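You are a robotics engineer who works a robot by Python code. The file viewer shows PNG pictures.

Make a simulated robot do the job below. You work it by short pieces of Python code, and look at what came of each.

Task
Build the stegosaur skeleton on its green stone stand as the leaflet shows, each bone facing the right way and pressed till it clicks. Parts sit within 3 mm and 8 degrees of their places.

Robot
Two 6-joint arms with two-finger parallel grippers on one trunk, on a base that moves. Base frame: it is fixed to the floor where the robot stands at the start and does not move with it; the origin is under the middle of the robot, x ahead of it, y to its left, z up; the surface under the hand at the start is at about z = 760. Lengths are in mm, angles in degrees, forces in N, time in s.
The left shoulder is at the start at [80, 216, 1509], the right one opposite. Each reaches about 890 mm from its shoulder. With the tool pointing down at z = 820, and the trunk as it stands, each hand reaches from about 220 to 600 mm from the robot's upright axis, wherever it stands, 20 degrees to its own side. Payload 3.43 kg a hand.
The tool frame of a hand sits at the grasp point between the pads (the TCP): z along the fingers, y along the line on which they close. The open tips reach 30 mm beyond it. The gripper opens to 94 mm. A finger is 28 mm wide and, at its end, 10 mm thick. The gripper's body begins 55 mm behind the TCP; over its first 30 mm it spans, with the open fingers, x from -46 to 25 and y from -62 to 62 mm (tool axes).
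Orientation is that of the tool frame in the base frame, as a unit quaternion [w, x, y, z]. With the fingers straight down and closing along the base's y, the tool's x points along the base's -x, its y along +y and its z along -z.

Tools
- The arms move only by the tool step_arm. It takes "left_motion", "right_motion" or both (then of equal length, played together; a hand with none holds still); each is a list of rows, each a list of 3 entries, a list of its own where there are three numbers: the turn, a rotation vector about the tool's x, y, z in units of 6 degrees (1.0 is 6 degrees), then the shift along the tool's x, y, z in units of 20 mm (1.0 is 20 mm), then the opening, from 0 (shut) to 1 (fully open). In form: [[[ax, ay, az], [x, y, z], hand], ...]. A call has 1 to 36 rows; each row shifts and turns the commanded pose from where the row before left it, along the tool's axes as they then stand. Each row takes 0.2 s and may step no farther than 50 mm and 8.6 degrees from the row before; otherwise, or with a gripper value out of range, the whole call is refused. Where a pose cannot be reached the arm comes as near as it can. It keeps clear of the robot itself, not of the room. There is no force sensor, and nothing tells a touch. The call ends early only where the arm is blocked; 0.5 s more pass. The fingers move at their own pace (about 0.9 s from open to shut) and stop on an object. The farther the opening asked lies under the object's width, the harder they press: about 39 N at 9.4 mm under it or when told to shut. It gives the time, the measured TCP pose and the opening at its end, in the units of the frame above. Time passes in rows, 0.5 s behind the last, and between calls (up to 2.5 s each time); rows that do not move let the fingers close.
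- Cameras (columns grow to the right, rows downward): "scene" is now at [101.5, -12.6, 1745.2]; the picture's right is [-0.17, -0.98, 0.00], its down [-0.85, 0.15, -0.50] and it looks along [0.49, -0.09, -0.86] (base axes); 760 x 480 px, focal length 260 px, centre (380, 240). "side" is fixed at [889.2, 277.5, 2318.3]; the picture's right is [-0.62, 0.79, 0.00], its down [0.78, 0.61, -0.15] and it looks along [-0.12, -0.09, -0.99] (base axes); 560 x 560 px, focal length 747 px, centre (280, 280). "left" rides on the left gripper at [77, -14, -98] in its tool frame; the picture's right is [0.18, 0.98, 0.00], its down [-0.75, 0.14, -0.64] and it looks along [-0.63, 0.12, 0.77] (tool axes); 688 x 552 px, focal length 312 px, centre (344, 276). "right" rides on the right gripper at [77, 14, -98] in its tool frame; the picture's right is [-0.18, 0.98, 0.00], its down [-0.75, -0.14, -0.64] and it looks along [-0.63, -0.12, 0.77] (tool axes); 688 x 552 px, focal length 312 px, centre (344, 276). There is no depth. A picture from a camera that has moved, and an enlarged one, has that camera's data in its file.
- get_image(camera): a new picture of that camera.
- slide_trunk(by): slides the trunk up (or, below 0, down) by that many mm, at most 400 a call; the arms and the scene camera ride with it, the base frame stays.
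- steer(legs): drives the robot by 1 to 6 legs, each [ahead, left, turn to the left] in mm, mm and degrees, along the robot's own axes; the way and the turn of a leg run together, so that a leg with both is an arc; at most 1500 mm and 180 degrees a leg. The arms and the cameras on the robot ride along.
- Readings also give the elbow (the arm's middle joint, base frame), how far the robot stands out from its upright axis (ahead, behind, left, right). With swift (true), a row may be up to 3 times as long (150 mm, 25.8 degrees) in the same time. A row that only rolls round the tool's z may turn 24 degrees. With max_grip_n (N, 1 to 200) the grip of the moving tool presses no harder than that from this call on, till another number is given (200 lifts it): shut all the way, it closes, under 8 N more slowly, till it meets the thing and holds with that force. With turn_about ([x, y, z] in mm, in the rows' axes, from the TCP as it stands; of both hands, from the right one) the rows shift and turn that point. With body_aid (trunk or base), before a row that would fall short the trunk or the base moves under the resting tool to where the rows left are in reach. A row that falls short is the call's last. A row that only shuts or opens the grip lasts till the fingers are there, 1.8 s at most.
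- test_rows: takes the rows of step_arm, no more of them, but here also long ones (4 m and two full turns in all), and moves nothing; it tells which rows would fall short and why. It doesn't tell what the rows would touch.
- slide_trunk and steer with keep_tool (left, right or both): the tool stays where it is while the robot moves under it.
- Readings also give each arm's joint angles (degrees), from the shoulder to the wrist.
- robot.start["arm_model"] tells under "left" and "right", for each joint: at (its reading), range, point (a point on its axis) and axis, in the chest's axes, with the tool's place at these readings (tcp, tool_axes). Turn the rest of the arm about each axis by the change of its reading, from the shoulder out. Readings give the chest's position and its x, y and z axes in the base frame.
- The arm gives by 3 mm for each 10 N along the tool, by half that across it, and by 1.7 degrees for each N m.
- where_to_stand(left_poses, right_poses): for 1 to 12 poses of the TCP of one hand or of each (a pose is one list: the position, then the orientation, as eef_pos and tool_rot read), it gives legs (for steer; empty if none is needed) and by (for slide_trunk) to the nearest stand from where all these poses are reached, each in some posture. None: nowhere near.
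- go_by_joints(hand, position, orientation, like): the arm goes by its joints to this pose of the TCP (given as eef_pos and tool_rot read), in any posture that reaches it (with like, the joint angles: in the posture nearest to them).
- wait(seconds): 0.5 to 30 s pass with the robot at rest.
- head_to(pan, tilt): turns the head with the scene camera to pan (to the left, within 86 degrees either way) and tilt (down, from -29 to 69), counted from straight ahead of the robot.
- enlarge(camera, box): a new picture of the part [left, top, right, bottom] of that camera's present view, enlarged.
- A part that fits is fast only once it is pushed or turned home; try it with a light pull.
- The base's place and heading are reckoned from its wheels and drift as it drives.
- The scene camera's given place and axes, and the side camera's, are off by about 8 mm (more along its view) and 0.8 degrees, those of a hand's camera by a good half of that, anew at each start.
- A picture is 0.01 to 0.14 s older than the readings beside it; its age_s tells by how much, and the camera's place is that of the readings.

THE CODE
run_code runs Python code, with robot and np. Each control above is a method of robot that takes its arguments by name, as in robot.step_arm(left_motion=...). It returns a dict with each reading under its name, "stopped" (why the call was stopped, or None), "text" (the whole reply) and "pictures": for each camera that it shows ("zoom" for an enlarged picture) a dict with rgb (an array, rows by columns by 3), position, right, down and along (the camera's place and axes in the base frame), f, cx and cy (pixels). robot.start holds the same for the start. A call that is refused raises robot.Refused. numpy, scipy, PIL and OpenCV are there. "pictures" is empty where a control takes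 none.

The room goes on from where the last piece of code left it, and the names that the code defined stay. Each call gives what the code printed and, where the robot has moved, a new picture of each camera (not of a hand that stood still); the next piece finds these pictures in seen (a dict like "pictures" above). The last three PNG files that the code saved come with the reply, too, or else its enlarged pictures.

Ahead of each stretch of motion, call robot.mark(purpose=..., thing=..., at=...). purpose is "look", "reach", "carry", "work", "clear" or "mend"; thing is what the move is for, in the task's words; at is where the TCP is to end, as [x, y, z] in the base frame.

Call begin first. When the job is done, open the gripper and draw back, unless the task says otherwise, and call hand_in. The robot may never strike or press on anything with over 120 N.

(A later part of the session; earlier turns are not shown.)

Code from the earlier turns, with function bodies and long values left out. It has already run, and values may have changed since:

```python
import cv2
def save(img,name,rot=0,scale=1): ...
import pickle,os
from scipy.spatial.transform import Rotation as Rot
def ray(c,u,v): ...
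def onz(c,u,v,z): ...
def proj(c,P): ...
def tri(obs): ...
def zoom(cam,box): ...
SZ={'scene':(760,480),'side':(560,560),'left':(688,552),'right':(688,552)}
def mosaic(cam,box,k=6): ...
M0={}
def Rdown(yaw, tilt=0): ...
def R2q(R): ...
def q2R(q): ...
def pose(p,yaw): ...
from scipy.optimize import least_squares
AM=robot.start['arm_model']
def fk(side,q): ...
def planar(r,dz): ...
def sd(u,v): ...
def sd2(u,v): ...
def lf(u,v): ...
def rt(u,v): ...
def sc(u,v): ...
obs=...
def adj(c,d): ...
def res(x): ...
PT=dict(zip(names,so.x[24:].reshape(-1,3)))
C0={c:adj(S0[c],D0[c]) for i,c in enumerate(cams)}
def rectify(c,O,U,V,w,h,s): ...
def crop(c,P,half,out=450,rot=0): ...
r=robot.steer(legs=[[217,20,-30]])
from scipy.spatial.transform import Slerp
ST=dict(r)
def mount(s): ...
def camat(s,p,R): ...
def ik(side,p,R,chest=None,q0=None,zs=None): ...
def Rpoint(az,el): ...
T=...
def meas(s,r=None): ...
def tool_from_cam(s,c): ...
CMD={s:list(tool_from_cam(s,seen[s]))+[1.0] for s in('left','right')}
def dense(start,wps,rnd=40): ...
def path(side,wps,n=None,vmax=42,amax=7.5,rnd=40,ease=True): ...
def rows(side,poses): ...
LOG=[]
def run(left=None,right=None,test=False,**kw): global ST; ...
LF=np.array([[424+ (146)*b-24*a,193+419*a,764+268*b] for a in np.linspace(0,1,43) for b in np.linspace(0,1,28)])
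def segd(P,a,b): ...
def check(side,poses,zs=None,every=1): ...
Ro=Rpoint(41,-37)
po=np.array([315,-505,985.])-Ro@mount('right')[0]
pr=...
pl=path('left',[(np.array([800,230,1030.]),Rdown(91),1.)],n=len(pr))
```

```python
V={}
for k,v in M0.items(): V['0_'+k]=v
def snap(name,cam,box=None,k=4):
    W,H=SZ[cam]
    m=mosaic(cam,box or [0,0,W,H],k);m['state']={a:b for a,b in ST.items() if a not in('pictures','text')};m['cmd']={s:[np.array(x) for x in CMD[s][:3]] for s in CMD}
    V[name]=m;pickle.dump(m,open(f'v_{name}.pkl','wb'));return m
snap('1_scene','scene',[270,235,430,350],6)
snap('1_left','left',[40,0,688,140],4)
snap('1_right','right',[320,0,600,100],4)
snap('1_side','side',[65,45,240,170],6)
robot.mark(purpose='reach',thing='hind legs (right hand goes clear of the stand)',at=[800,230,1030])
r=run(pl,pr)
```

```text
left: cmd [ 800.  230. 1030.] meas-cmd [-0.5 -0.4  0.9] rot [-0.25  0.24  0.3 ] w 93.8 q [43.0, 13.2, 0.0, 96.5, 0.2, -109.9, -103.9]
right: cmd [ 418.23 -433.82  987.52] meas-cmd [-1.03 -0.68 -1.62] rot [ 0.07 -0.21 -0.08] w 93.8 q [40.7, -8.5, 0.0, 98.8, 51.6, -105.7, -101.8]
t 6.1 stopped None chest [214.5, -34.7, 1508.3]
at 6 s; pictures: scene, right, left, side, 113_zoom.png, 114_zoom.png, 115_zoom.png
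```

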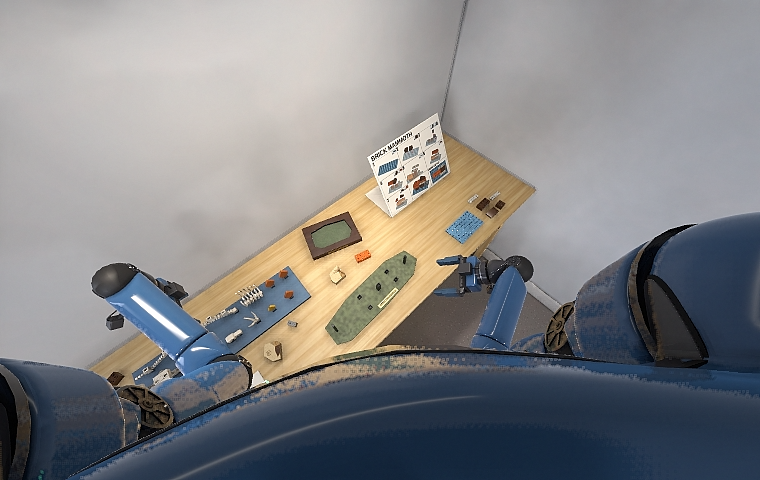

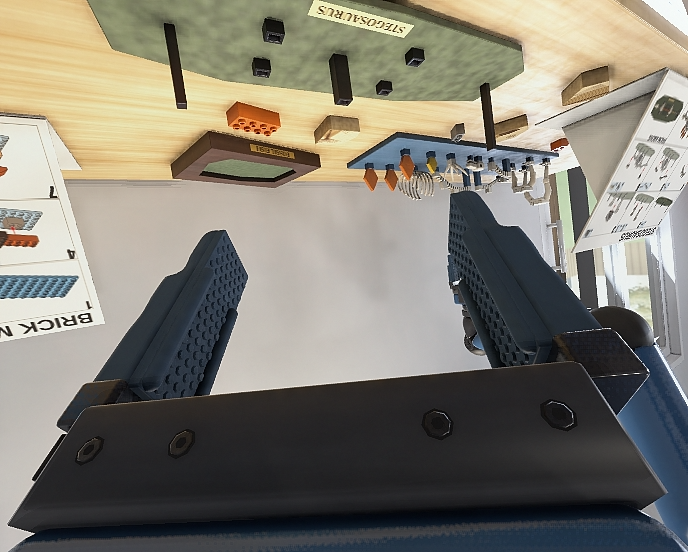

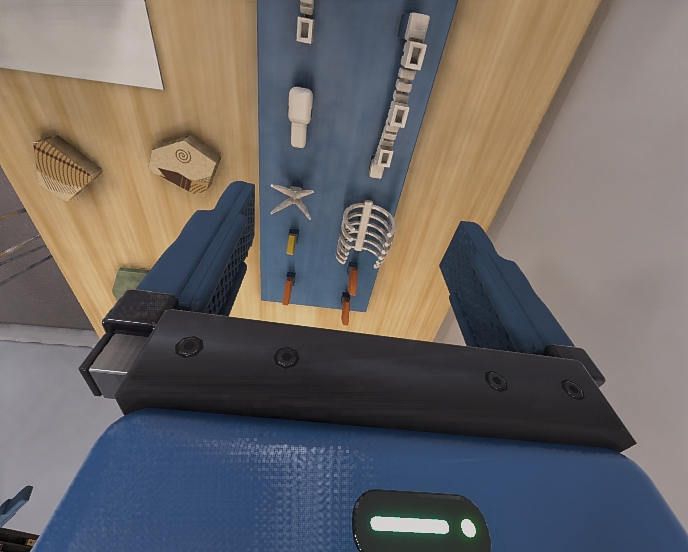

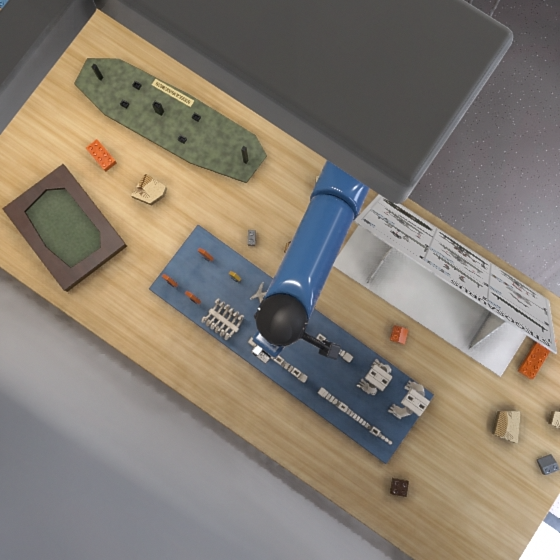

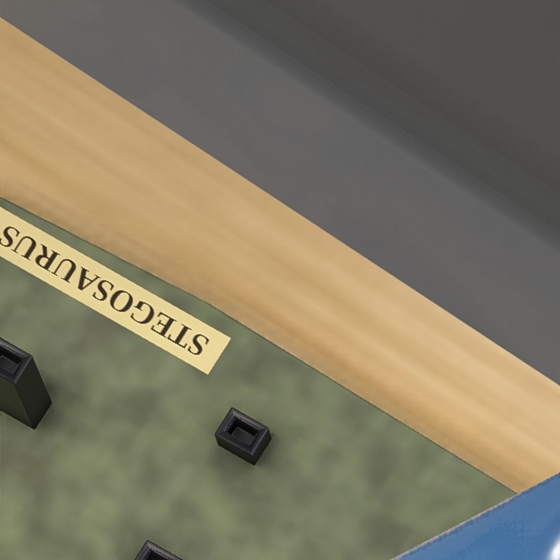

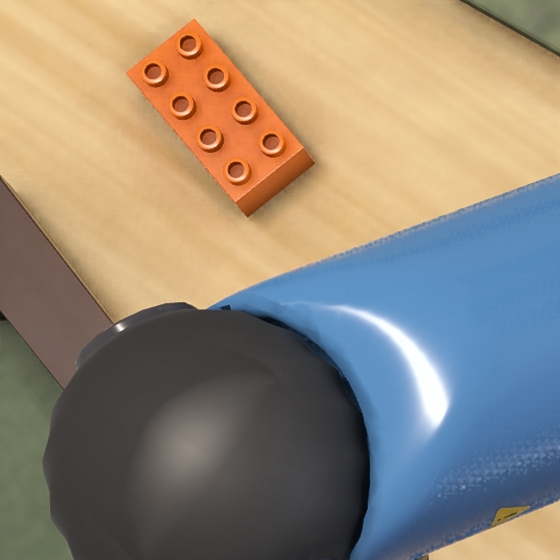

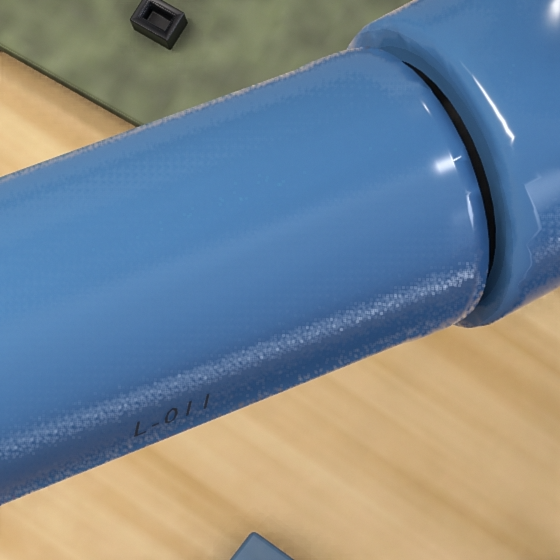

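```python
snap('2_left','left',[170,0,500,330],6)
snap('2_right','right',[80,0,580,205],6)
snap('2_scene','scene',[200,245,425,350],6)
for z in (885,895,905): print(onz(C0['side'],*sd(974,676),z),onz(C0['side'],*sd(1011,705),z))
pl=path('left',[(np.array([730,480,985.]),Rdown(91),0.8)])
print(check('left',pl))
save(V['2_left']['rgb'],'a.png',scale=0.6)
save(V['2_right']['rgb'],'b.png',180,scale=0.5)
save(V['2_scene']['rgb'],'c.png')
```

```text
[745.8  477.45 885.  ] [746.19 501.7  885.  ]
[746.78 476.08 895.  ] [747.17 500.16 895.  ]
[747.76 474.71 905.  ] [748.15 498.63 905.  ]
[[ 796.55  242.32 1027.78   44.57   12.9    96.26 -109.17 -105.73    0.     76.57]
 [ 789.65  266.97 1023.35   47.98   12.95   95.39 -108.34 -109.13    0.     74.34]
 [ 779.79  302.18 1017.01   52.79   13.44   93.55 -106.99 -113.94    0.     73.15]
 [ 769.93  337.39 1010.67   57.47   14.44   91.01 -105.45 -118.62    0.     72.65]
 [ 760.07  372.61 1004.33   61.97   15.94   87.75 -103.69 -123.12    0.     72.8 ]
 [ 750.21  407.82  997.99   66.25   17.93   83.73 -101.66 -127.4     0.     73.87]
 [ 740.35  443.03  991.65   70.27   20.44   78.87  -99.31 -131.42    0.     76.25]
 [ 733.45  467.68  987.22   72.93   22.52   74.91  -97.43 -134.08    0.     78.77]
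 [ 730.    480.    985.     74.21   23.67   72.73  -96.4  -135.35    0.     80.39]]
at 6 s; pictures: a.png, b.png, c.png
```

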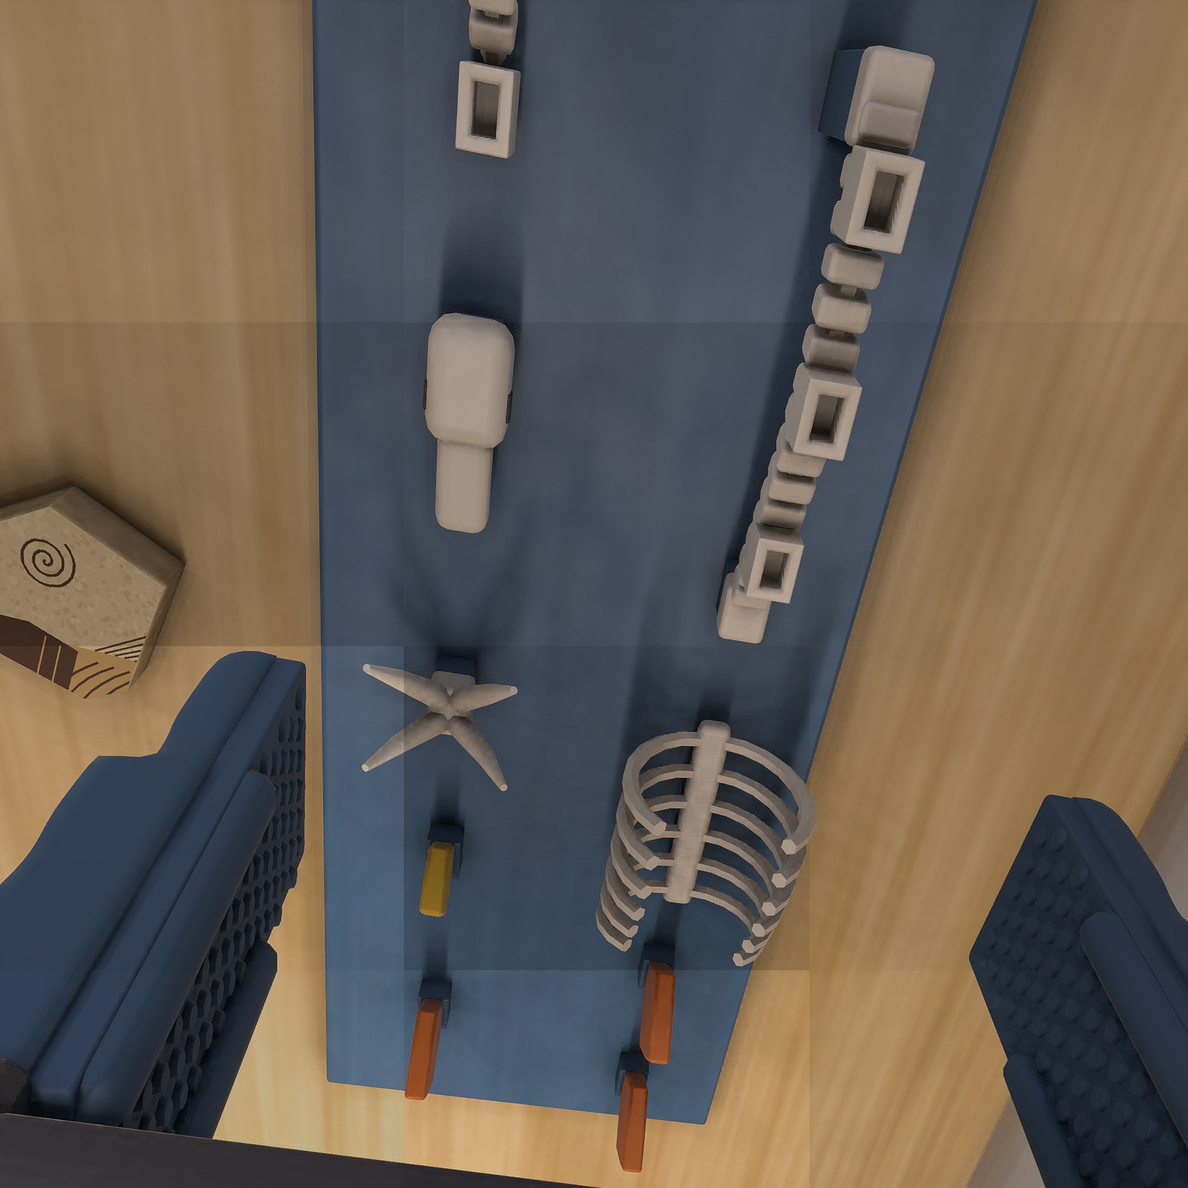

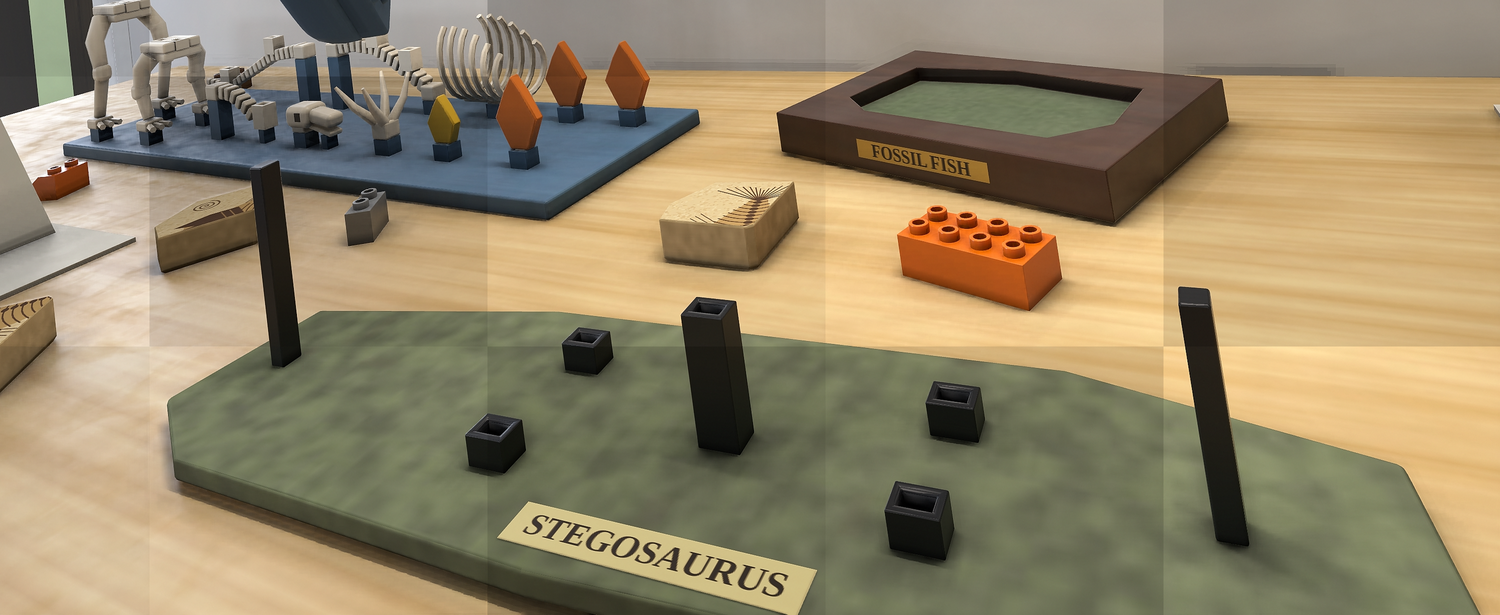

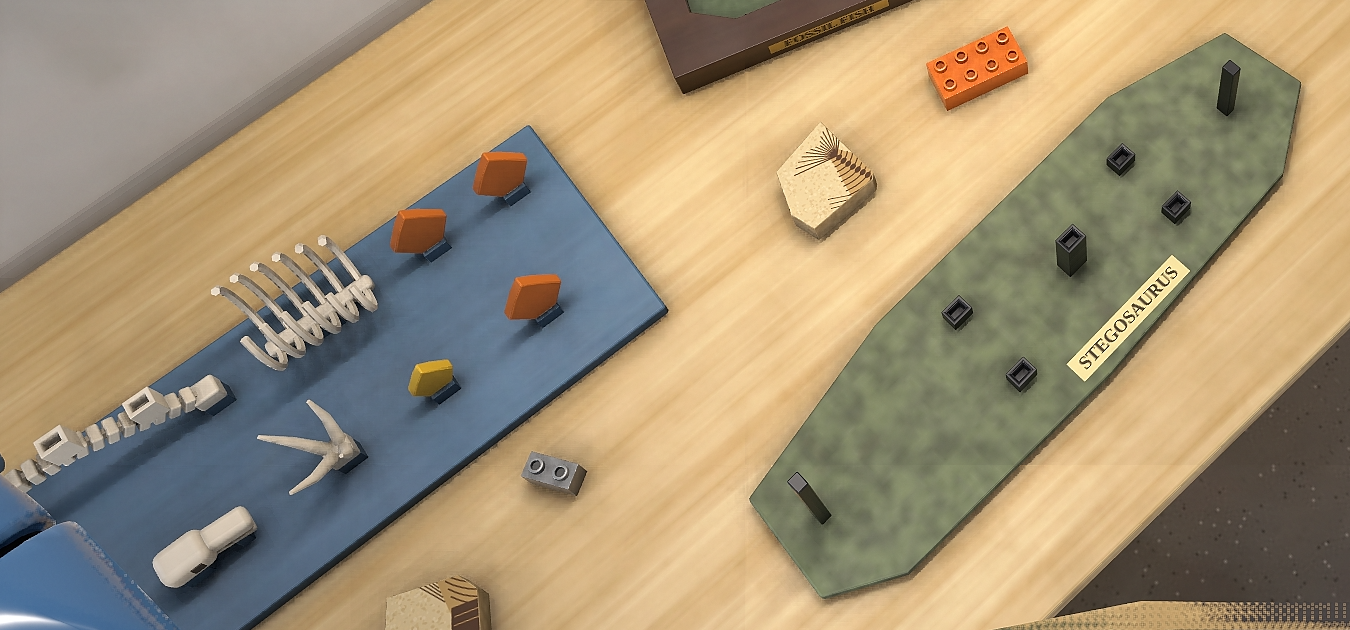

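```python
c=V['2_left']
for n,(u,v) in dict(back1=(886,202),back2=(827,413),back3=(777,567),neckS=(488,109)).items():
    print(n,onz(c,u/.6,v/.6,PT[n][2])-PT[n])
c=V['2_scene']
for n,(u,v) in dict(hindFar=(957,309),hindNear=(1021,371),ribS=(1071,237),foreFar=(1121,156),foreNear=(1176,204)).items():
    print(n,onz(c,u,v,PT[n][2])-PT[n])
c=V['2_right'];H_,W_=c['rgb'].shape[:2]
for n,(u,v) in dict(hindFar=(587,336),hindNear=(495,425),ribS=(708,306),foreFar=(953,391),foreNear=(918,494)).items():
    print(n,onz(c,W_-u*2,H_-v*2,PT[n][2])-PT[n])
```

```text
back1 [ 1.18 17.34  0.  ]
back2 [ 1.8  18.74  0.  ]
back3 [ 3.66 18.08  0.  ]
neckS [ 2.54 15.04  0.  ]
hindFar [ 3.41 -2.99  0.  ]
hindNear [ 4.29 -4.9   0.  ]
ribS [ 6.06 -3.58  0.  ]
foreFar [ 8.8  -2.24  0.  ]
foreNear [ 9.13 -3.65  0.  ]
hindFar [10.51 10.82  0.  ]
hindNear [9.35 8.9  0.  ]
ribS [11.21  6.99  0.  ]
foreFar [17.9   8.02  0.  ]
foreNear [17.12  6.61  0.  ]
at 6 s; pictures: none, as the robot has not moved
```

```python
pl=path('left',[(np.array([746,496,985.]),Rdown(91),1.0)])
print(check('left',pl)[:,-1].min())
robot.mark(purpose='reach',thing='hind legs',at=[746,496,985])
r=run(pl)
snap('3_left','left',[170,0,560,350],6)
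save(V['3_left']['rgb'],'a.png',scale=0.55)
```

```text
74.94188147556605
left: cmd [746. 496. 985.] meas-cmd [-0.1 -0.4 -0.1] rot [-0.16  0.16  0.3 ] w 93.8 q [74.2, 28.0, 0.0, 65.8, 0.1, -94.1, -135.1]
t 8.4 stopped None chest [214.3, -34.9, 1508.3]
at 8 s; pictures: scene, left, side, a.png
```

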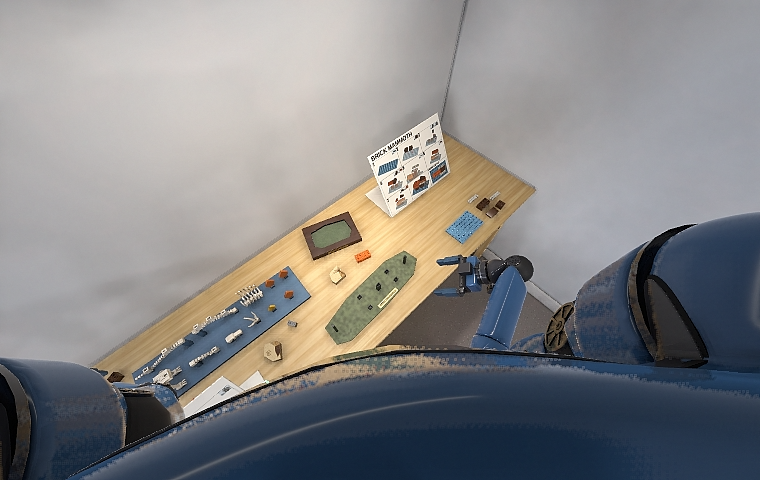

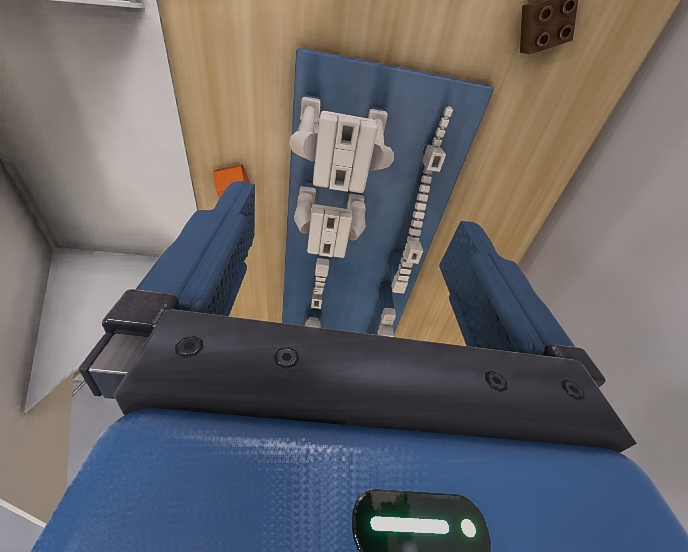

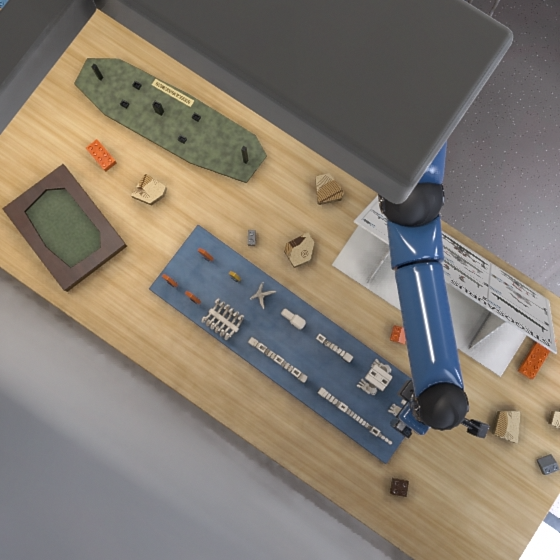

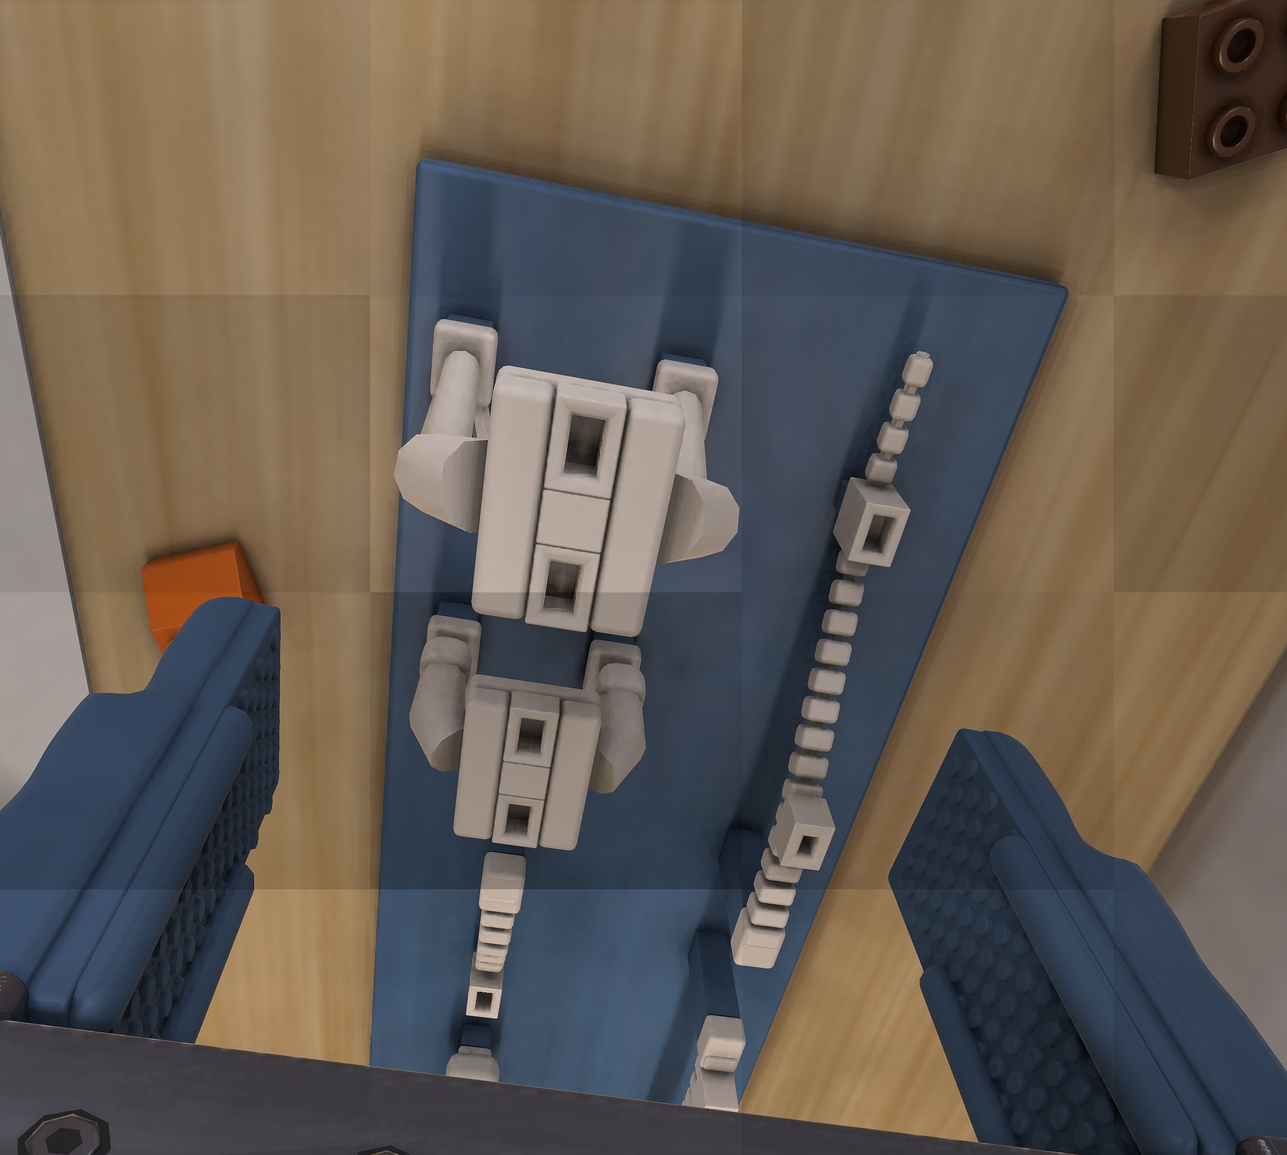

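```python
def cr(m,x,y,w,h,s=1,gain=1):
    im=m['rgb'][max(0,int(y)):int(y+h),max(0,int(x)):int(x+w)]
    im=cv2.resize(im,None,fx=s,fy=s,interpolation=cv2.INTER_CUBIC)
    if gain!=1: im=(255*(im/255.)**(1/gain)).astype(np.uint8)
    return im
save(cr(V['3_left'],820,630,460,560,2),'a.png')
m=V['2_right'];H_,W_=m['rgb'].shape[:2]
m2=dict(rgb=m['rgb'][::-1,::-1])
save(np.vstack([np.hstack([cr(m2,1740,940,200,200,3,2),cr(m2,1810,730,200,200,3,2)]),np.hstack([cr(m2,890,790,200,200,3,2),cr(m2,1330,550,200,200,3,2)])]),'b.png')
snap('3_fing','left',[70,170,640,460],4)
save(cr(V['3_fing'],0,0,3000,2000,0.6,1.5),'c.png')
```

```text
at 8 s; pictures: a.png, b.png, c.png
```

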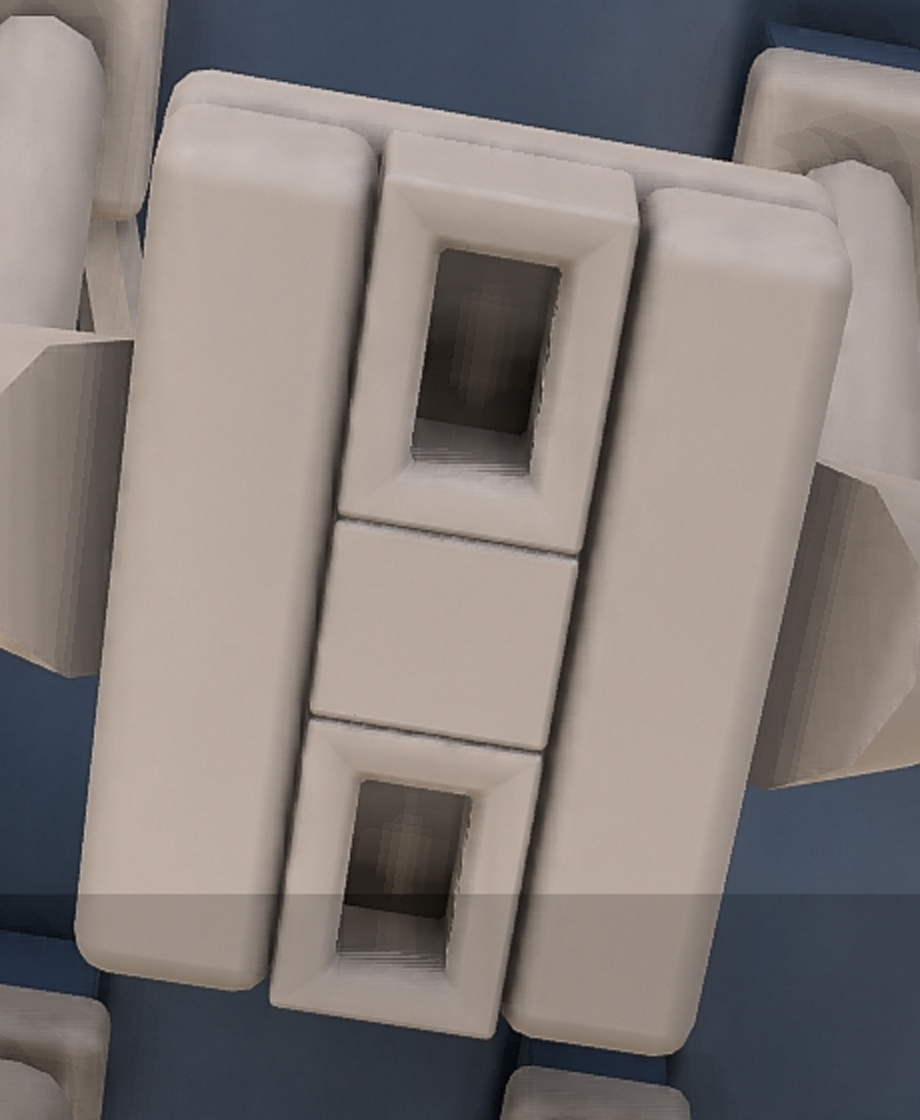

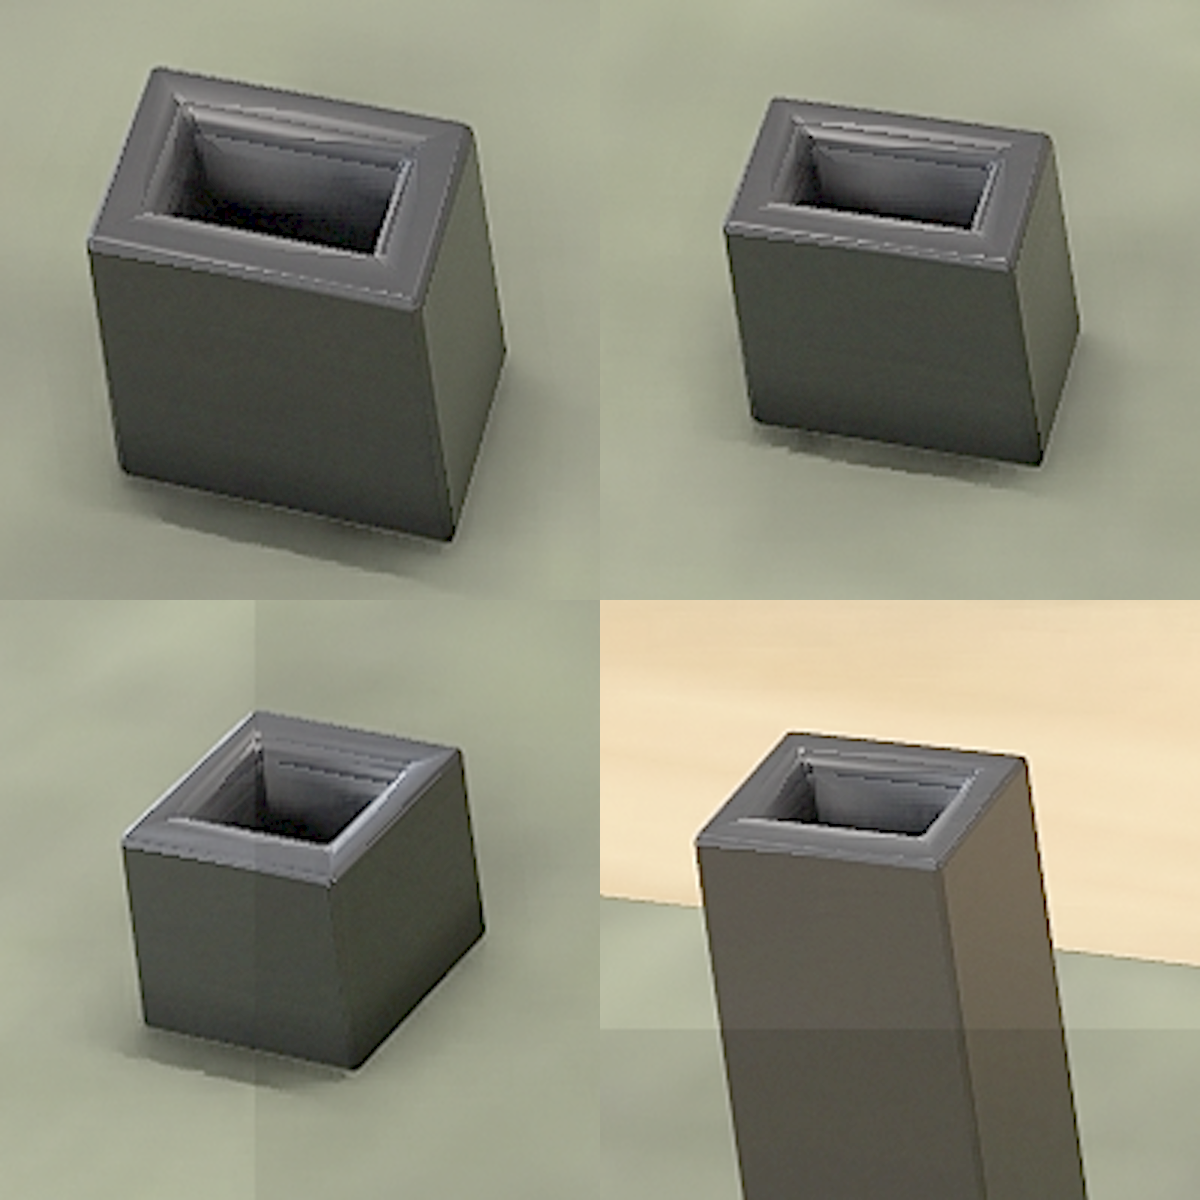

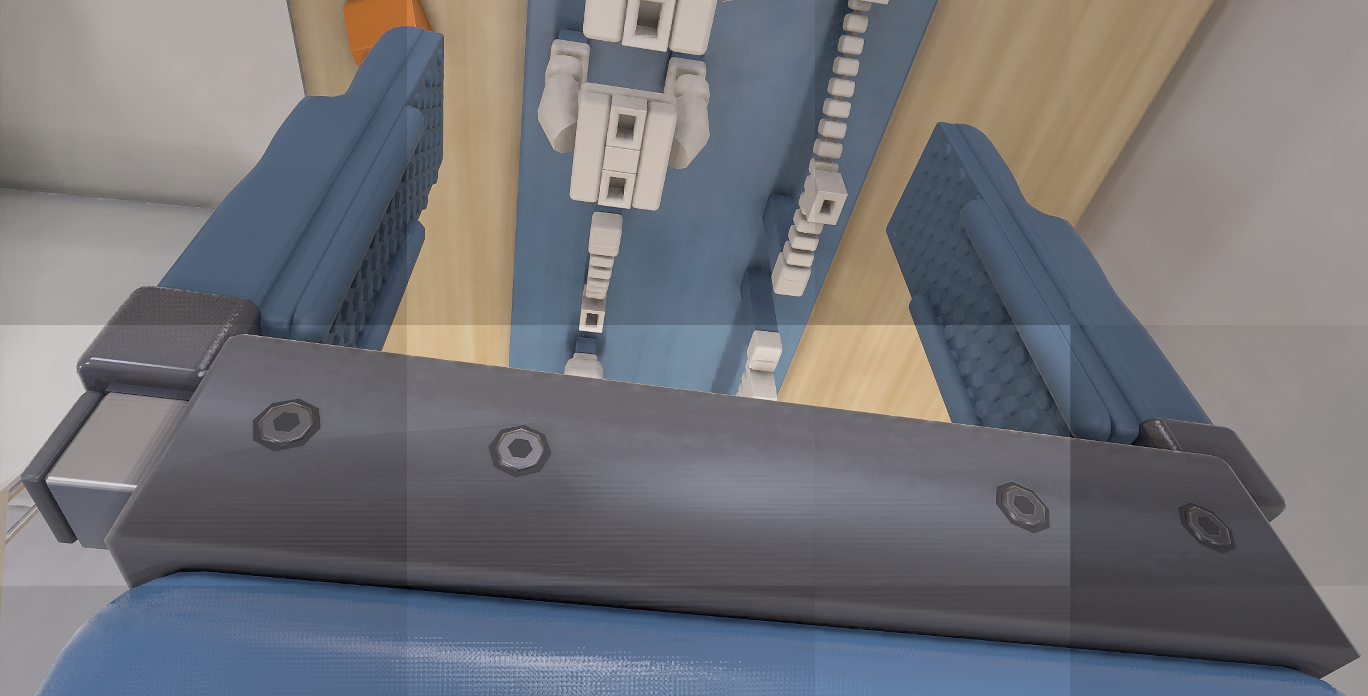

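```python
lib=r'''
import numpy as np,cv2
from scipy.spatial.transform import Rotation as Rot
from scipy.ndimage import map_coordinates,gaussian_filter1d
PAR={};PRI={}
def par(n,v,s=None,reset=False):
    if n not in PAR or reset: PAR[n]=float(v);PRI[n]=(float(v),s if s is not None else 1e3)
def rv(v):
    v=np.radians(v);t=np.sqrt(v@v)
    K=np.array([[0,-v[2],v[1]],[v[2],0,-v[0]],[-v[1],v[0],0]])
    if t<1e-9: return np.eye(3)+K
    return np.eye(3)+np.sin(t)/t*K+(1-np.cos(t))/t/t*K@K
SIX=['x','y','z','a','b','c']
def six(n,v,s,reset=False):
    for k,a,b in zip(SIX,v,s): par(n+'.'+k,a,b,reset)
class Tr:
    def __init__(s): s.used=set()
    def __getitem__(s,k): s.used.add(k);return PAR[k]
def g6(P,n): return np.array([P[n+'.'+k] for k in SIX])
VW={}   # name -> dict(m=mosaic,pose=pose id,pre=bool)
def addview(name,m,pose=None,pre=False,sp=0.6,sr=0.12):
    pose=pose or name
    VW[name]=dict(m=m,pose=pose,pre=pre,R=Rot.from_matrix(np.stack([m['right'],m['down'],m['along']],1)).as_matrix())
    if m['cam']!='side': six('n_'+pose,[0]*6,[sp]*3+[sr]*3)
def camof(name,P=PAR):
    v=VW[name];m=v['m'];R=v['R'];p=np.array(m['position'],float)
    d=g6(P,'m_'+m['cam']);p=p+R@d[:3];R=R@rv(d[3:])
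    if m['cam']!='side':
        d=g6(P,'n_'+v['pose']);p=p+d[:3];R=rv(d[3:])@R
    if v['pre']:
        Ro=rv(np.array([0,0,P['odo.c']]));p=Ro@p+np.array([P['odo.x'],P['odo.y'],0]);R=Ro@R
    return dict(position=p,R=R,right=R[:,0],down=R[:,1],along=R[:,2],f=m['f'],cx=m['cx'],cy=m['cy'],rgb=m['rgb'])
def pj(c,X):
    Y=(np.atleast_2d(X)-c['position'])@c['R'];return np.stack([c['cx']+c['f']*Y[:,0]/Y[:,2],c['cy']+c['f']*Y[:,1]/Y[:,2]],1)
FR={}  # frame name -> function(P,view)->(R,t)
def frame6(n):
    def f(P,view=None):
        d=g6(P,n);return rv(np.array([0,0,d[5]]))@rv(np.array([d[3],d[4],0])),d[:3]
    return f
FR['world']=lambda P,view=None:(np.eye(3),np.zeros(3))
def ev(P,e):
    if isinstance(e,str): return -P[e[1:]] if e[0]=='-' else P[e]
    if callable(e): return e(P)
    return e
BOX={} # name -> dict(frame,x,y,hx,hy,top,h,r,edges)
def box(name,frame,x,y,hx,hy,top,h,r=0.3,edges='tv',crease=True):
    BOX[name]=dict(frame=frame,v=(x,y,hx,hy,top,h),r=r,edges=edges,crease=crease)
EDG=[]
for ax in range(3):
    o=[a for a in range(3) if a!=ax]
    for s1 in(-1,1):
        for s2 in(-1,1): EDG.append((ax,o[0],s1,o[1],s2))
def ekind(i):
    ax,a,s1,b,s2=EDG[i]
    return 'v' if ax==2 else('t' if s2>0 else 'b')
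def boxgeo(name,P,view):
    b=BOX[name];x,y,hx,hy,top,h=[ev(P,e) for e in b['v']];R,t=FR[b['frame']](P,view)
    return R,t+R@np.array([x,y,top-h/2]),np.array([hx,hy,h/2]),ev(P,b['r'])
def edgeseg(geo,i,cp,sil):
    R,c,h,r=geo;ax,a,s1,b,s2=EDG[i]
    m=np.zeros(3);m[a]=s1*(h[a]-r);m[b]=s2*(h[b]-r);d=np.zeros(3);d[ax]=h[ax]-r
    o=np.zeros(3);o[a]=s1;o[b]=s2
    if sil:
        w=R.T@(cp-c)-m;n=np.zeros(3);n[a]=-w[b];n[b]=w[a];n/=np.linalg.norm(n)
        if n@o<0: n=-n
    else: n=o/np.sqrt(2)
    m=m+r*n
    return np.array([c+R@(m-d),c+R@(m+d)])
def edgevis(geo,i,cp):
    R,c,h,r=geo;ax,a,s1,b,s2=EDG[i];w=R.T@(cp-c)
    return int(s1*w[a]>h[a])+int(s2*w[b]>h[b])
def hidden(geos,cp,X,skip):
    out=np.zeros(len(X),bool)
    for n,(R,c,h,r) in geos.items():
        if n==skip or h[2]<0.01: continue
        o=R.T@(cp-c);d=(X-cp)@R;hh=np.maximum(h-0.15,0.01)
        with np.errstate(divide='ignore',invalid='ignore'):
            t1=(-hh-o)/d;t2=(hh-o)/d
        tn=np.minimum(t1,t2).max(1);tf=np.maximum(t1,t2).min(1)
        out|=(tn<tf)&(tn<1-0.7/np.linalg.norm(d,axis=1))&(tf>0)
    return out
PTS={} # name -> (frame,(x,y,z))
def point(name,frame,v,s=50):
    for k,a in zip('xyz',v): par('p_'+name+'.'+k,a,s)
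    PTS[name]=(frame,tuple('p_'+name+'.'+k for k in 'xyz'))
def ptof(name,P=PAR,view=None):
    if name in BOX:
        R,c,h,r=boxgeo(name,P,view);return c+R[:,2]*h[2]
    f,v=PTS[name];R,t=FR[f](P,view);return t+R@np.array([ev(P,e) for e in v])
OBS={} # (view,feature) -> dict(pt=(uv,sigma)) or dict(ed=[(i,sil,uv2x2,sigma)])
def click(view,name,u,v,s=2.): OBS[(view,name,'p')]=(np.array([u,v],float),s)
def resid(key,P,cache):
    view,name,kind=key
    if cache is not None and view in cache: c=cache[view]
    else:
        c=camof(view,P)
        if cache is not None: cache[view]=c
    if kind=='p':
        uv,s=OBS[key];return (pj(c,ptof(name,P,view))[0]-uv)/s
    geo=boxgeo(name,P,view);out=[]
    for i,sil,uv,s in OBS[key]:
        a,b=pj(c,edgeseg(geo,i,c['position'],sil));d=b-a;n=np.array([-d[1],d[0]])/np.hypot(*d)
        out+=list((uv-a)@n/s)
    return np.array(out)
def solve(free=None,keys=None,it=6,verbose=True,rob=1.5):
    keys=[k for k in (keys if keys is not None else OBS) if k[2]=='p' or len(OBS[k])]
    dep={}
    for k in keys:
        t=Tr();resid(k,t,None);dep[k]=t.used
    names=sorted({n for k in keys for n in dep[k] if PRI[n][1]>0 and(free is None or free(n))})
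    by={n:[j for j,k in enumerate(keys) if n in dep[k]] for n in names}
    for _ in range(it):
        ca={};r0=[resid(k,PAR,ca) for k in keys];off=np.r_[0,np.cumsum([len(a) for a in r0])];r=np.concatenate(r0)
        J=np.zeros((len(r),len(names)))
        for i,n in enumerate(names):
            PAR[n]+=1e-3;ca2={}
            for j in by[n]: J[off[j]:off[j+1],i]=(resid(keys[j],PAR,ca2)-r0[j])/1e-3
            PAR[n]-=1e-3
        sg=np.array([PRI[n][1] for n in names]);x=np.array([PAR[n]-PRI[n][0] for n in names]);dx=np.zeros(len(names))
        for k2 in range(6):
            w=1/(1+((r+J@dx)/rob)**2) if k2 or _ else np.ones(len(r))/np.sqrt(1+(r/rob)**2)
            H=J.T@(J*w[:,None])+np.diag(1/sg**2);dx=-np.linalg.solve(H,J.T@(w*r)+x/sg**2)
        for n,d in zip(names,dx): PAR[n]+=d
        if np.abs(dx).max()<0.01: break
    ca={};r=np.concatenate([resid(k,PAR,ca) for k in keys])
    SD.update(zip(names,np.sqrt(np.diag(np.linalg.inv(H)))))
    if verbose: print('n',len(r),'par',len(names),'med',round(float(np.median(np.abs(r))),2),'>3:',int((np.abs(r)>3).sum()))
SD={}
MASK={}
def gripmask(m,uv):
    if m['cam'] not in MASK: return np.zeros(len(uv),bool)
    q=(uv/m['k']+np.array([m['x0'],m['y0']])).astype(int);M=m.get('mask',MASK[m['cam']])
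    return M[np.clip(q[:,1],0,M.shape[0]-1),np.clip(q[:,0],0,M.shape[1]-1)]>0
def detect(view,names,rng=0.8,occ=None,minc=4.,smm=0.08):
    c=camof(view);cp=c['position'];m=VW[view]['m'];H,W=m['rgb'].shape[:2]
    if 'g' not in VW[view]: VW[view]['g']=[np.sqrt(m['rgb'][...,k].astype(np.float32)*255) for k in range(3)]
    G=VW[view]['g']
    geos={n:boxgeo(n,PAR,view) for n in set(names)|set(occ or [])}
    for name in names:
        geo=geos[name];b=BOX[name];out=[];flat=geo[2][2]<0.01
        for i in range(12):
            if ekind(i) not in b['edges']: continue
            vis=edgevis(geo,i,cp)
            if flat: vis=2
            if vis==0 or(vis==2 and not b['crease']): continue
            sil=vis==1;S=edgeseg(geo,i,cp,sil);dep=(S.mean(0)-cp)@c['along']
            if ((S-cp)@c['along']).min()<20: continue
            a,e=pj(c,S);L=np.hypot(*(e-a))
            if L<12: continue
            sc=c['f']/dep;ns=int(np.clip(L/4,8,120));t=np.linspace(0.08,0.92,ns);X=S[0]+t[:,None]*(S[1]-S[0]);uv=pj(c,X)
            rp=max(rng*sc,2.5)
            ok=~hidden(geos,cp,X,name)&(uv.min(1)>rp+3)&(uv[:,0]<W-rp-3)&(uv[:,1]<H-rp-3)&~gripmask(m,uv)
            if ok.sum()<5: continue
            uv=uv[ok];d=(e-a)/L;n=np.array([-d[1],d[0]]);s=np.arange(-rp-3,rp+3.01,0.25)
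            pr=0
            for g in G:
                im=0
                for o in(-1.3,0,1.3):
                    Q=uv[:,None,:]+o*d+s[None,:,None]*n-0.5
                    im=im+map_coordinates(g,[Q[...,1],Q[...,0]],order=1)/3
                pr=pr+gaussian_filter1d(im,4,axis=1,order=1,mode='nearest')**2
            pr=np.sqrt(pr/3)*4*(np.abs(s)<=rp)*np.exp(-0.5*(s/(1.2*rp))**2)
            j=pr.argmax(1);st=pr.max(1);of=s[j];good=(st>minc*0.5)&(np.abs(of)<rp-0.3)
            if good.sum()<max(5,0.3*len(uv)): continue
            l=((uv-a)@d)[good];of=of[good];best=None;rs=np.random.RandomState(0)
            for _ in range(40):
                p,q=rs.choice(len(l),2,replace=False)
                if abs(l[p]-l[q])<0.15*np.ptp(l): continue
                k=(of[p]-of[q])/(l[p]-l[q])
                if abs(k)>0.08: continue
                inl=np.abs(of-of[p]-k*(l-l[p]))<0.8
                if best is None or inl.sum()>best.sum(): best=inl
            if best is None or best.sum()<max(5,0.45*len(uv)): continue
            pf=np.polyfit(l[best],of[best],1);mu,sd=l[best].mean(),l[best].std()*1.2;ll=np.array([mu-sd,mu+sd])
            sig=np.hypot(0.45,smm*sc)*(1 if sil else 1.6)
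            out.append((i,sil,a+ll[:,None]*d+np.polyval(pf,ll)[:,None]*n,sig))
        OBS[(view,name,'e')]=out
def overlay(view,names,P0,half,out=600,rot=0,gain=1.3,occ=None,dots=True,lines=True,ar=1.):
    c=camof(view);cp=c['position'];uv=pj(c,P0)[0];d=(np.array(P0)-cp)@c['along'];s=out/(2*half*c['f']/d);oh=int(out*ar)
    M=cv2.getRotationMatrix2D((uv[0]-0.5,uv[1]-0.5),rot,s);M[:,2]+=np.array([out/2-0.5,oh/2-0.5])-(uv-0.5)
    im=cv2.warpAffine(c['rgb'],M,(out,oh),flags=cv2.INTER_CUBIC);im=np.ascontiguousarray((255*(im/255.)**(1/gain)).astype(np.uint8))
    T=lambda q:np.clip(np.round(((q-0.5)@M[:,:2].T+M[:,2])*16),-1e6,1e6).astype(int)
    geos={n:boxgeo(n,PAR,view) for n in set(names)|set(occ or []) if n in BOX}
    for n in names:
        if n not in BOX:
            cv2.circle(im,tuple(map(int,T(pj(c,ptof(n,PAR,view)))[0])),48,(255,0,255),1,cv2.LINE_AA,4);continue
        geo=geos[n]
        for i in range(12):
            vis=edgevis(geo,i,cp)
            if geo[2][2]<0.01: vis=2*(ekind(i)=='t')
            if vis==0 or not lines or(vis==2 and not BOX[n]['crease']): continue
            S=edgeseg(geo,i,cp,vis==1)
            if ((S-cp)@c['along']).min()<20: continue
            X=S[0]+np.linspace(0,1,25)[:,None]*(S[1]-S[0]);h=hidden(geos,cp,X,n);q=T(pj(c,X))
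            for k in range(24):
                if not(h[k] or h[k+1]) and k%3!=2: cv2.line(im,tuple(map(int,q[k])),tuple(map(int,q[k+1])),(255,0,0),1,cv2.LINE_AA,4)
        if dots:
            for i,sil,u2,sg in OBS.get((view,n,'e'),[]):
                for q in T(u2): cv2.circle(im,tuple(map(int,q)),32,(0,255,0),-1,cv2.LINE_AA,4)
    OV[view]=M
    return im
OV={}
def show(pref):
    print('  '.join(f"{n}={PAR[n]:.2f}({SD.get(n,0):.2f})" for n in PAR if any(n.startswith(p) for p in ([pref] if isinstance(pref,str) else pref))))
'''
open('lib.py','w').write(lib);exec(lib)
for c in ('left','right'): six('m_'+c,[0]*6,[4]*3+[0.4]*3)
for c in ('side','scene'): six('m_'+c,[0]*6,[7,7,14]+[0.7]*3)
par('odo.x',0,15);par('odo.y',0,15);par('odo.c',0,1.5)
for n,m in V.items():
    addview(n,m,pose={'3_fing':'3_left'}.get(n,n),pre=(n[0]=='0' or m['cam']=='side'))
six('tray',[793,230,770,0,0,1.3],[50,50,50,0,0,5]);FR['tray']=frame6('tray')
six('stand',[572,-295,770,0,0,7],[50,50,50,0,0,5]);FR['stand']=frame6('stand')
# first: free points from clicks
CL={}
def add(view,sc,d,rot=False):
    H,W=V[view]['rgb'].shape[:2]
    for n,(u,v) in d.items():
        u,v=u/sc,v/sc
        if rot: u,v=W-u,H-v
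        CL[(view,n)]=(u,v)
obs['hindF']=dict(side=sd(974,676));obs['hindR']=dict(side=sd(1011,705));obs['trayFL']=dict(side=sd(885,912))
for n,o in obs.items():
    for c,(u,v) in o.items():
        view={'side':'0_side_tray' if v>205 else '0_side_stand','scene':'0_scene','left':'0_left','right':'0_right'}[c];m=V[view]
        CL[(view,n)]=((u-m['x0'])*m['k'],(v-m['y0'])*m['k'])
add('2_left',.6,dict(back1=(886,202),back2=(827,413),back3=(777,567),neckS=(488,109),spkA=(503,787),spkB=(514,690),spkC=(367,667),ribRF=(790,847),ribFF=(738,961),trayNR=(328,1080),trayFR=(707,1123)))
add('3_left',.55,dict(foreF=(519,819),foreR=(532,731),neckS=(484,1000),tail1=(809,845),tail2=(881,533),hindR=(587,443),hindF=(563,587),trayNL=(420,162),trayFL=(1067,290)))
add('2_scene',1,dict(hindFar=(957,309),hindNear=(1021,371),ribS=(1071,237),foreFar=(1121,156),foreNear=(1176,204),postT=(797,482),postN=(1230,68),back3=(141,403),back2=(51,441),stud1=(537,466),stud2=(561,472),spkA=(309,402),spkB=(260,438),spkC=(292,492),ribRF=(215,291),ribFF=(323,241),trayNR=(667,309),trayFR=(529,126)))
add('2_right',.5,dict(hindFar=(587,336),hindNear=(495,425),ribS=(708,306),foreFar=(953,391),foreNear=(918,494),postT=(265,163),postN=(1194,295),trayNR=(549,208),trayFR=(699,111),trayNL=(64,146)),rot=True)
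PT.update(hindF=np.array([747,476,895.]),hindR=np.array([747,500,895.]),trayFL=np.array([870,530,770.]))
for (view,n),(u,v) in CL.items():
    point('c'+n,'world',PT[n]);click(view,'c'+n,u,v,(2.5 if n[:4] not in('tray','stan') else 6)*V[view]['k']/6*(1.5 if V[view]['cam'] in('left','right') else 1))
solve(it=8);show('m_');show('odo');show('n_')
for n in PT: print(n,ptof('c'+n))
print([(k[:2],resid(k,PAR,None).round(1)) for k in OBS if np.abs(resid(k,PAR,None)).max()>2])
```

```text
n 274 par 165 med 0.2 >3: 0
m_left.x=-3.22(2.10)  m_left.y=3.93(2.55)  m_left.z=-1.92(1.99)  m_left.a=0.47(0.23)  m_left.b=-0.15(0.21)  m_left.c=-0.22(0.18)  m_right.x=1.65(1.91)  m_right.y=-3.10(2.71)  m_right.z=6.00(1.97)  m_right.a=-0.06(0.24)  m_right.b=-0.08(0.17)  m_right.c=-0.33(0.19)  m_side.x=3.53(5.62)  m_side.y=4.32(5.30)  m_side.z=-15.35(4.69)  m_side.a=-0.02(0.20)  m_side.b=-0.17(0.21)  m_side.c=0.75(0.17)  m_scene.x=-3.61(4.66)  m_scene.y=1.78(4.63)  m_scene.z=-13.12(3.90)  m_scene.a=0.12(0.25)  m_scene.b=-0.31(0.26)  m_scene.c=0.55(0.18)
odo.x=0.72(2.05)  odo.y=-6.37(2.07)  odo.c=1.50(0.15)
n_0_scene.x=-0.03(0.59)  n_0_scene.y=0.10(0.59)  n_0_scene.z=0.01(0.59)  n_0_scene.a=0.07(0.10)  n_0_scene.b=0.01(0.10)  n_0_scene.c=0.02(0.11)  n_0_right.x=0.06(0.59)  n_0_right.y=-0.07(0.59)  n_0_right.z=-0.05(0.58)  n_0_right.a=-0.03(0.11)  n_0_right.b=-0.03(0.11)  n_0_right.c=0.04(0.11)  n_0_left.x=-0.04(0.59)  n_0_left.y=-0.09(0.59)  n_0_left.z=0.13(0.56)  n_0_left.a=-0.04(0.11)  n_0_left.b=0.00(0.11)  n_0_left.c=-0.03(0.11)  n_1_scene.x=0.00(0.00)  n_1_scene.y=0.00(0.00)  n_1_scene.z=0.00(0.00)  n_1_scene.a=0.00(0.00)  n_1_scene.b=0.00(0.00)  n_1_scene.c=0.00(0.00)  n_1_left.x=0.00(0.00)  n_1_left.y=0.00(0.00)  n_1_left.z=0.00(0.00)  n_1_left.a=0.00(0.00)  n_1_left.b=0.00(0.00)  n_1_left.c=0.00(0.00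)  n_1_right.x=0.00(0.00)  n_1_right.y=0.00(0.00)  n_1_right.z=0.00(0.00)  n_1_right.a=0.00(0.00)  n_1_right.b=0.00(0.00)  n_1_right.c=0.00(0.00)  n_2_left.x=0.07(0.55)  n_2_left.y=0.00(0.56)  n_2_left.z=-0.02(0.57)  n_2_left.a=0.03(0.11)  n_2_left.b=-0.01(0.11)  n_2_left.c=0.01(0.11)  n_2_right.x=-0.01(0.60)  n_2_right.y=0.12(0.59)  n_2_right.z=-0.08(0.58)  n_2_right.a=0.00(0.11)  n_2_right.b=0.04(0.11)  n_2_right.c=-0.01(0.11)  n_2_scene.x=-0.02(0.59)  n_2_scene.y=-0.07(0.59)  n_2_scene.z=0.01(0.59)  n_2_scene.a=-0.05(0.10)  n_2_scene.b=0.01(0.10)  n_2_scene.c=-0.03(0.11)  n_3_left.x=-0.05(0.56)  n_3_left.y=-0.10(0.58)  n_3_left.z=-0.02(0.57)  n_3_left.a=-0.00(0.11)  n_3_left.b=0.00(0.11)  n_3_left.c=0.03(0.11)
foreF [743.3  413.   858.05]
foreR [742.11 438.8  856.  ]
neckS [749.11 289.33 803.11]
back3 [840.38 209.61 825.89]
back2 [837.98 252.11 846.45]
back1 [836.36 293.51 849.99]
tail1 [830.82 407.87 837.3 ]
tail2 [827.37 489.76 803.71]
stud1 [677.12  46.48 783.58]
stud2 [664.48  37.21 783.1 ]
trayNR [719.86 -67.31 770.  ]
trayFR [891.72 -58.57 770.65]
trayNL [691.12 542.4  770.62]
hindFar [ 596.45 -212.61  783.7 ]
hindNear [ 538.77 -220.58  784.18]
ribS [ 578.73 -291.91  817.97]
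foreFar [ 613.64 -361.89  784.01]
foreNear [ 564.37 -368.97  784.4 ]
postT [548.44 -74.16 860.4 ]
postN [ 600.26 -444.09  835.47]
standC [583.29 -43.77 769.01]
standD [ 625.01 -167.21  772.58]
spkA [777.2  129.03 827.84]
spkB [775.76 161.05 827.96]
spkC [733.76 159.08 827.85]
o1 [763.05  -4.6  836.57]
yel [760.54  70.42 818.64]
ribRF [863.13 140.19 851.  ]
ribFF [865.77  79.72 828.83]
hindF [739.32 493.06 894.82]
hindR [738.53 518.14 889.79]
trayFL [862.91 550.63 768.62]
[]
at 8 s; pictures: none, as the robot has not moved
```

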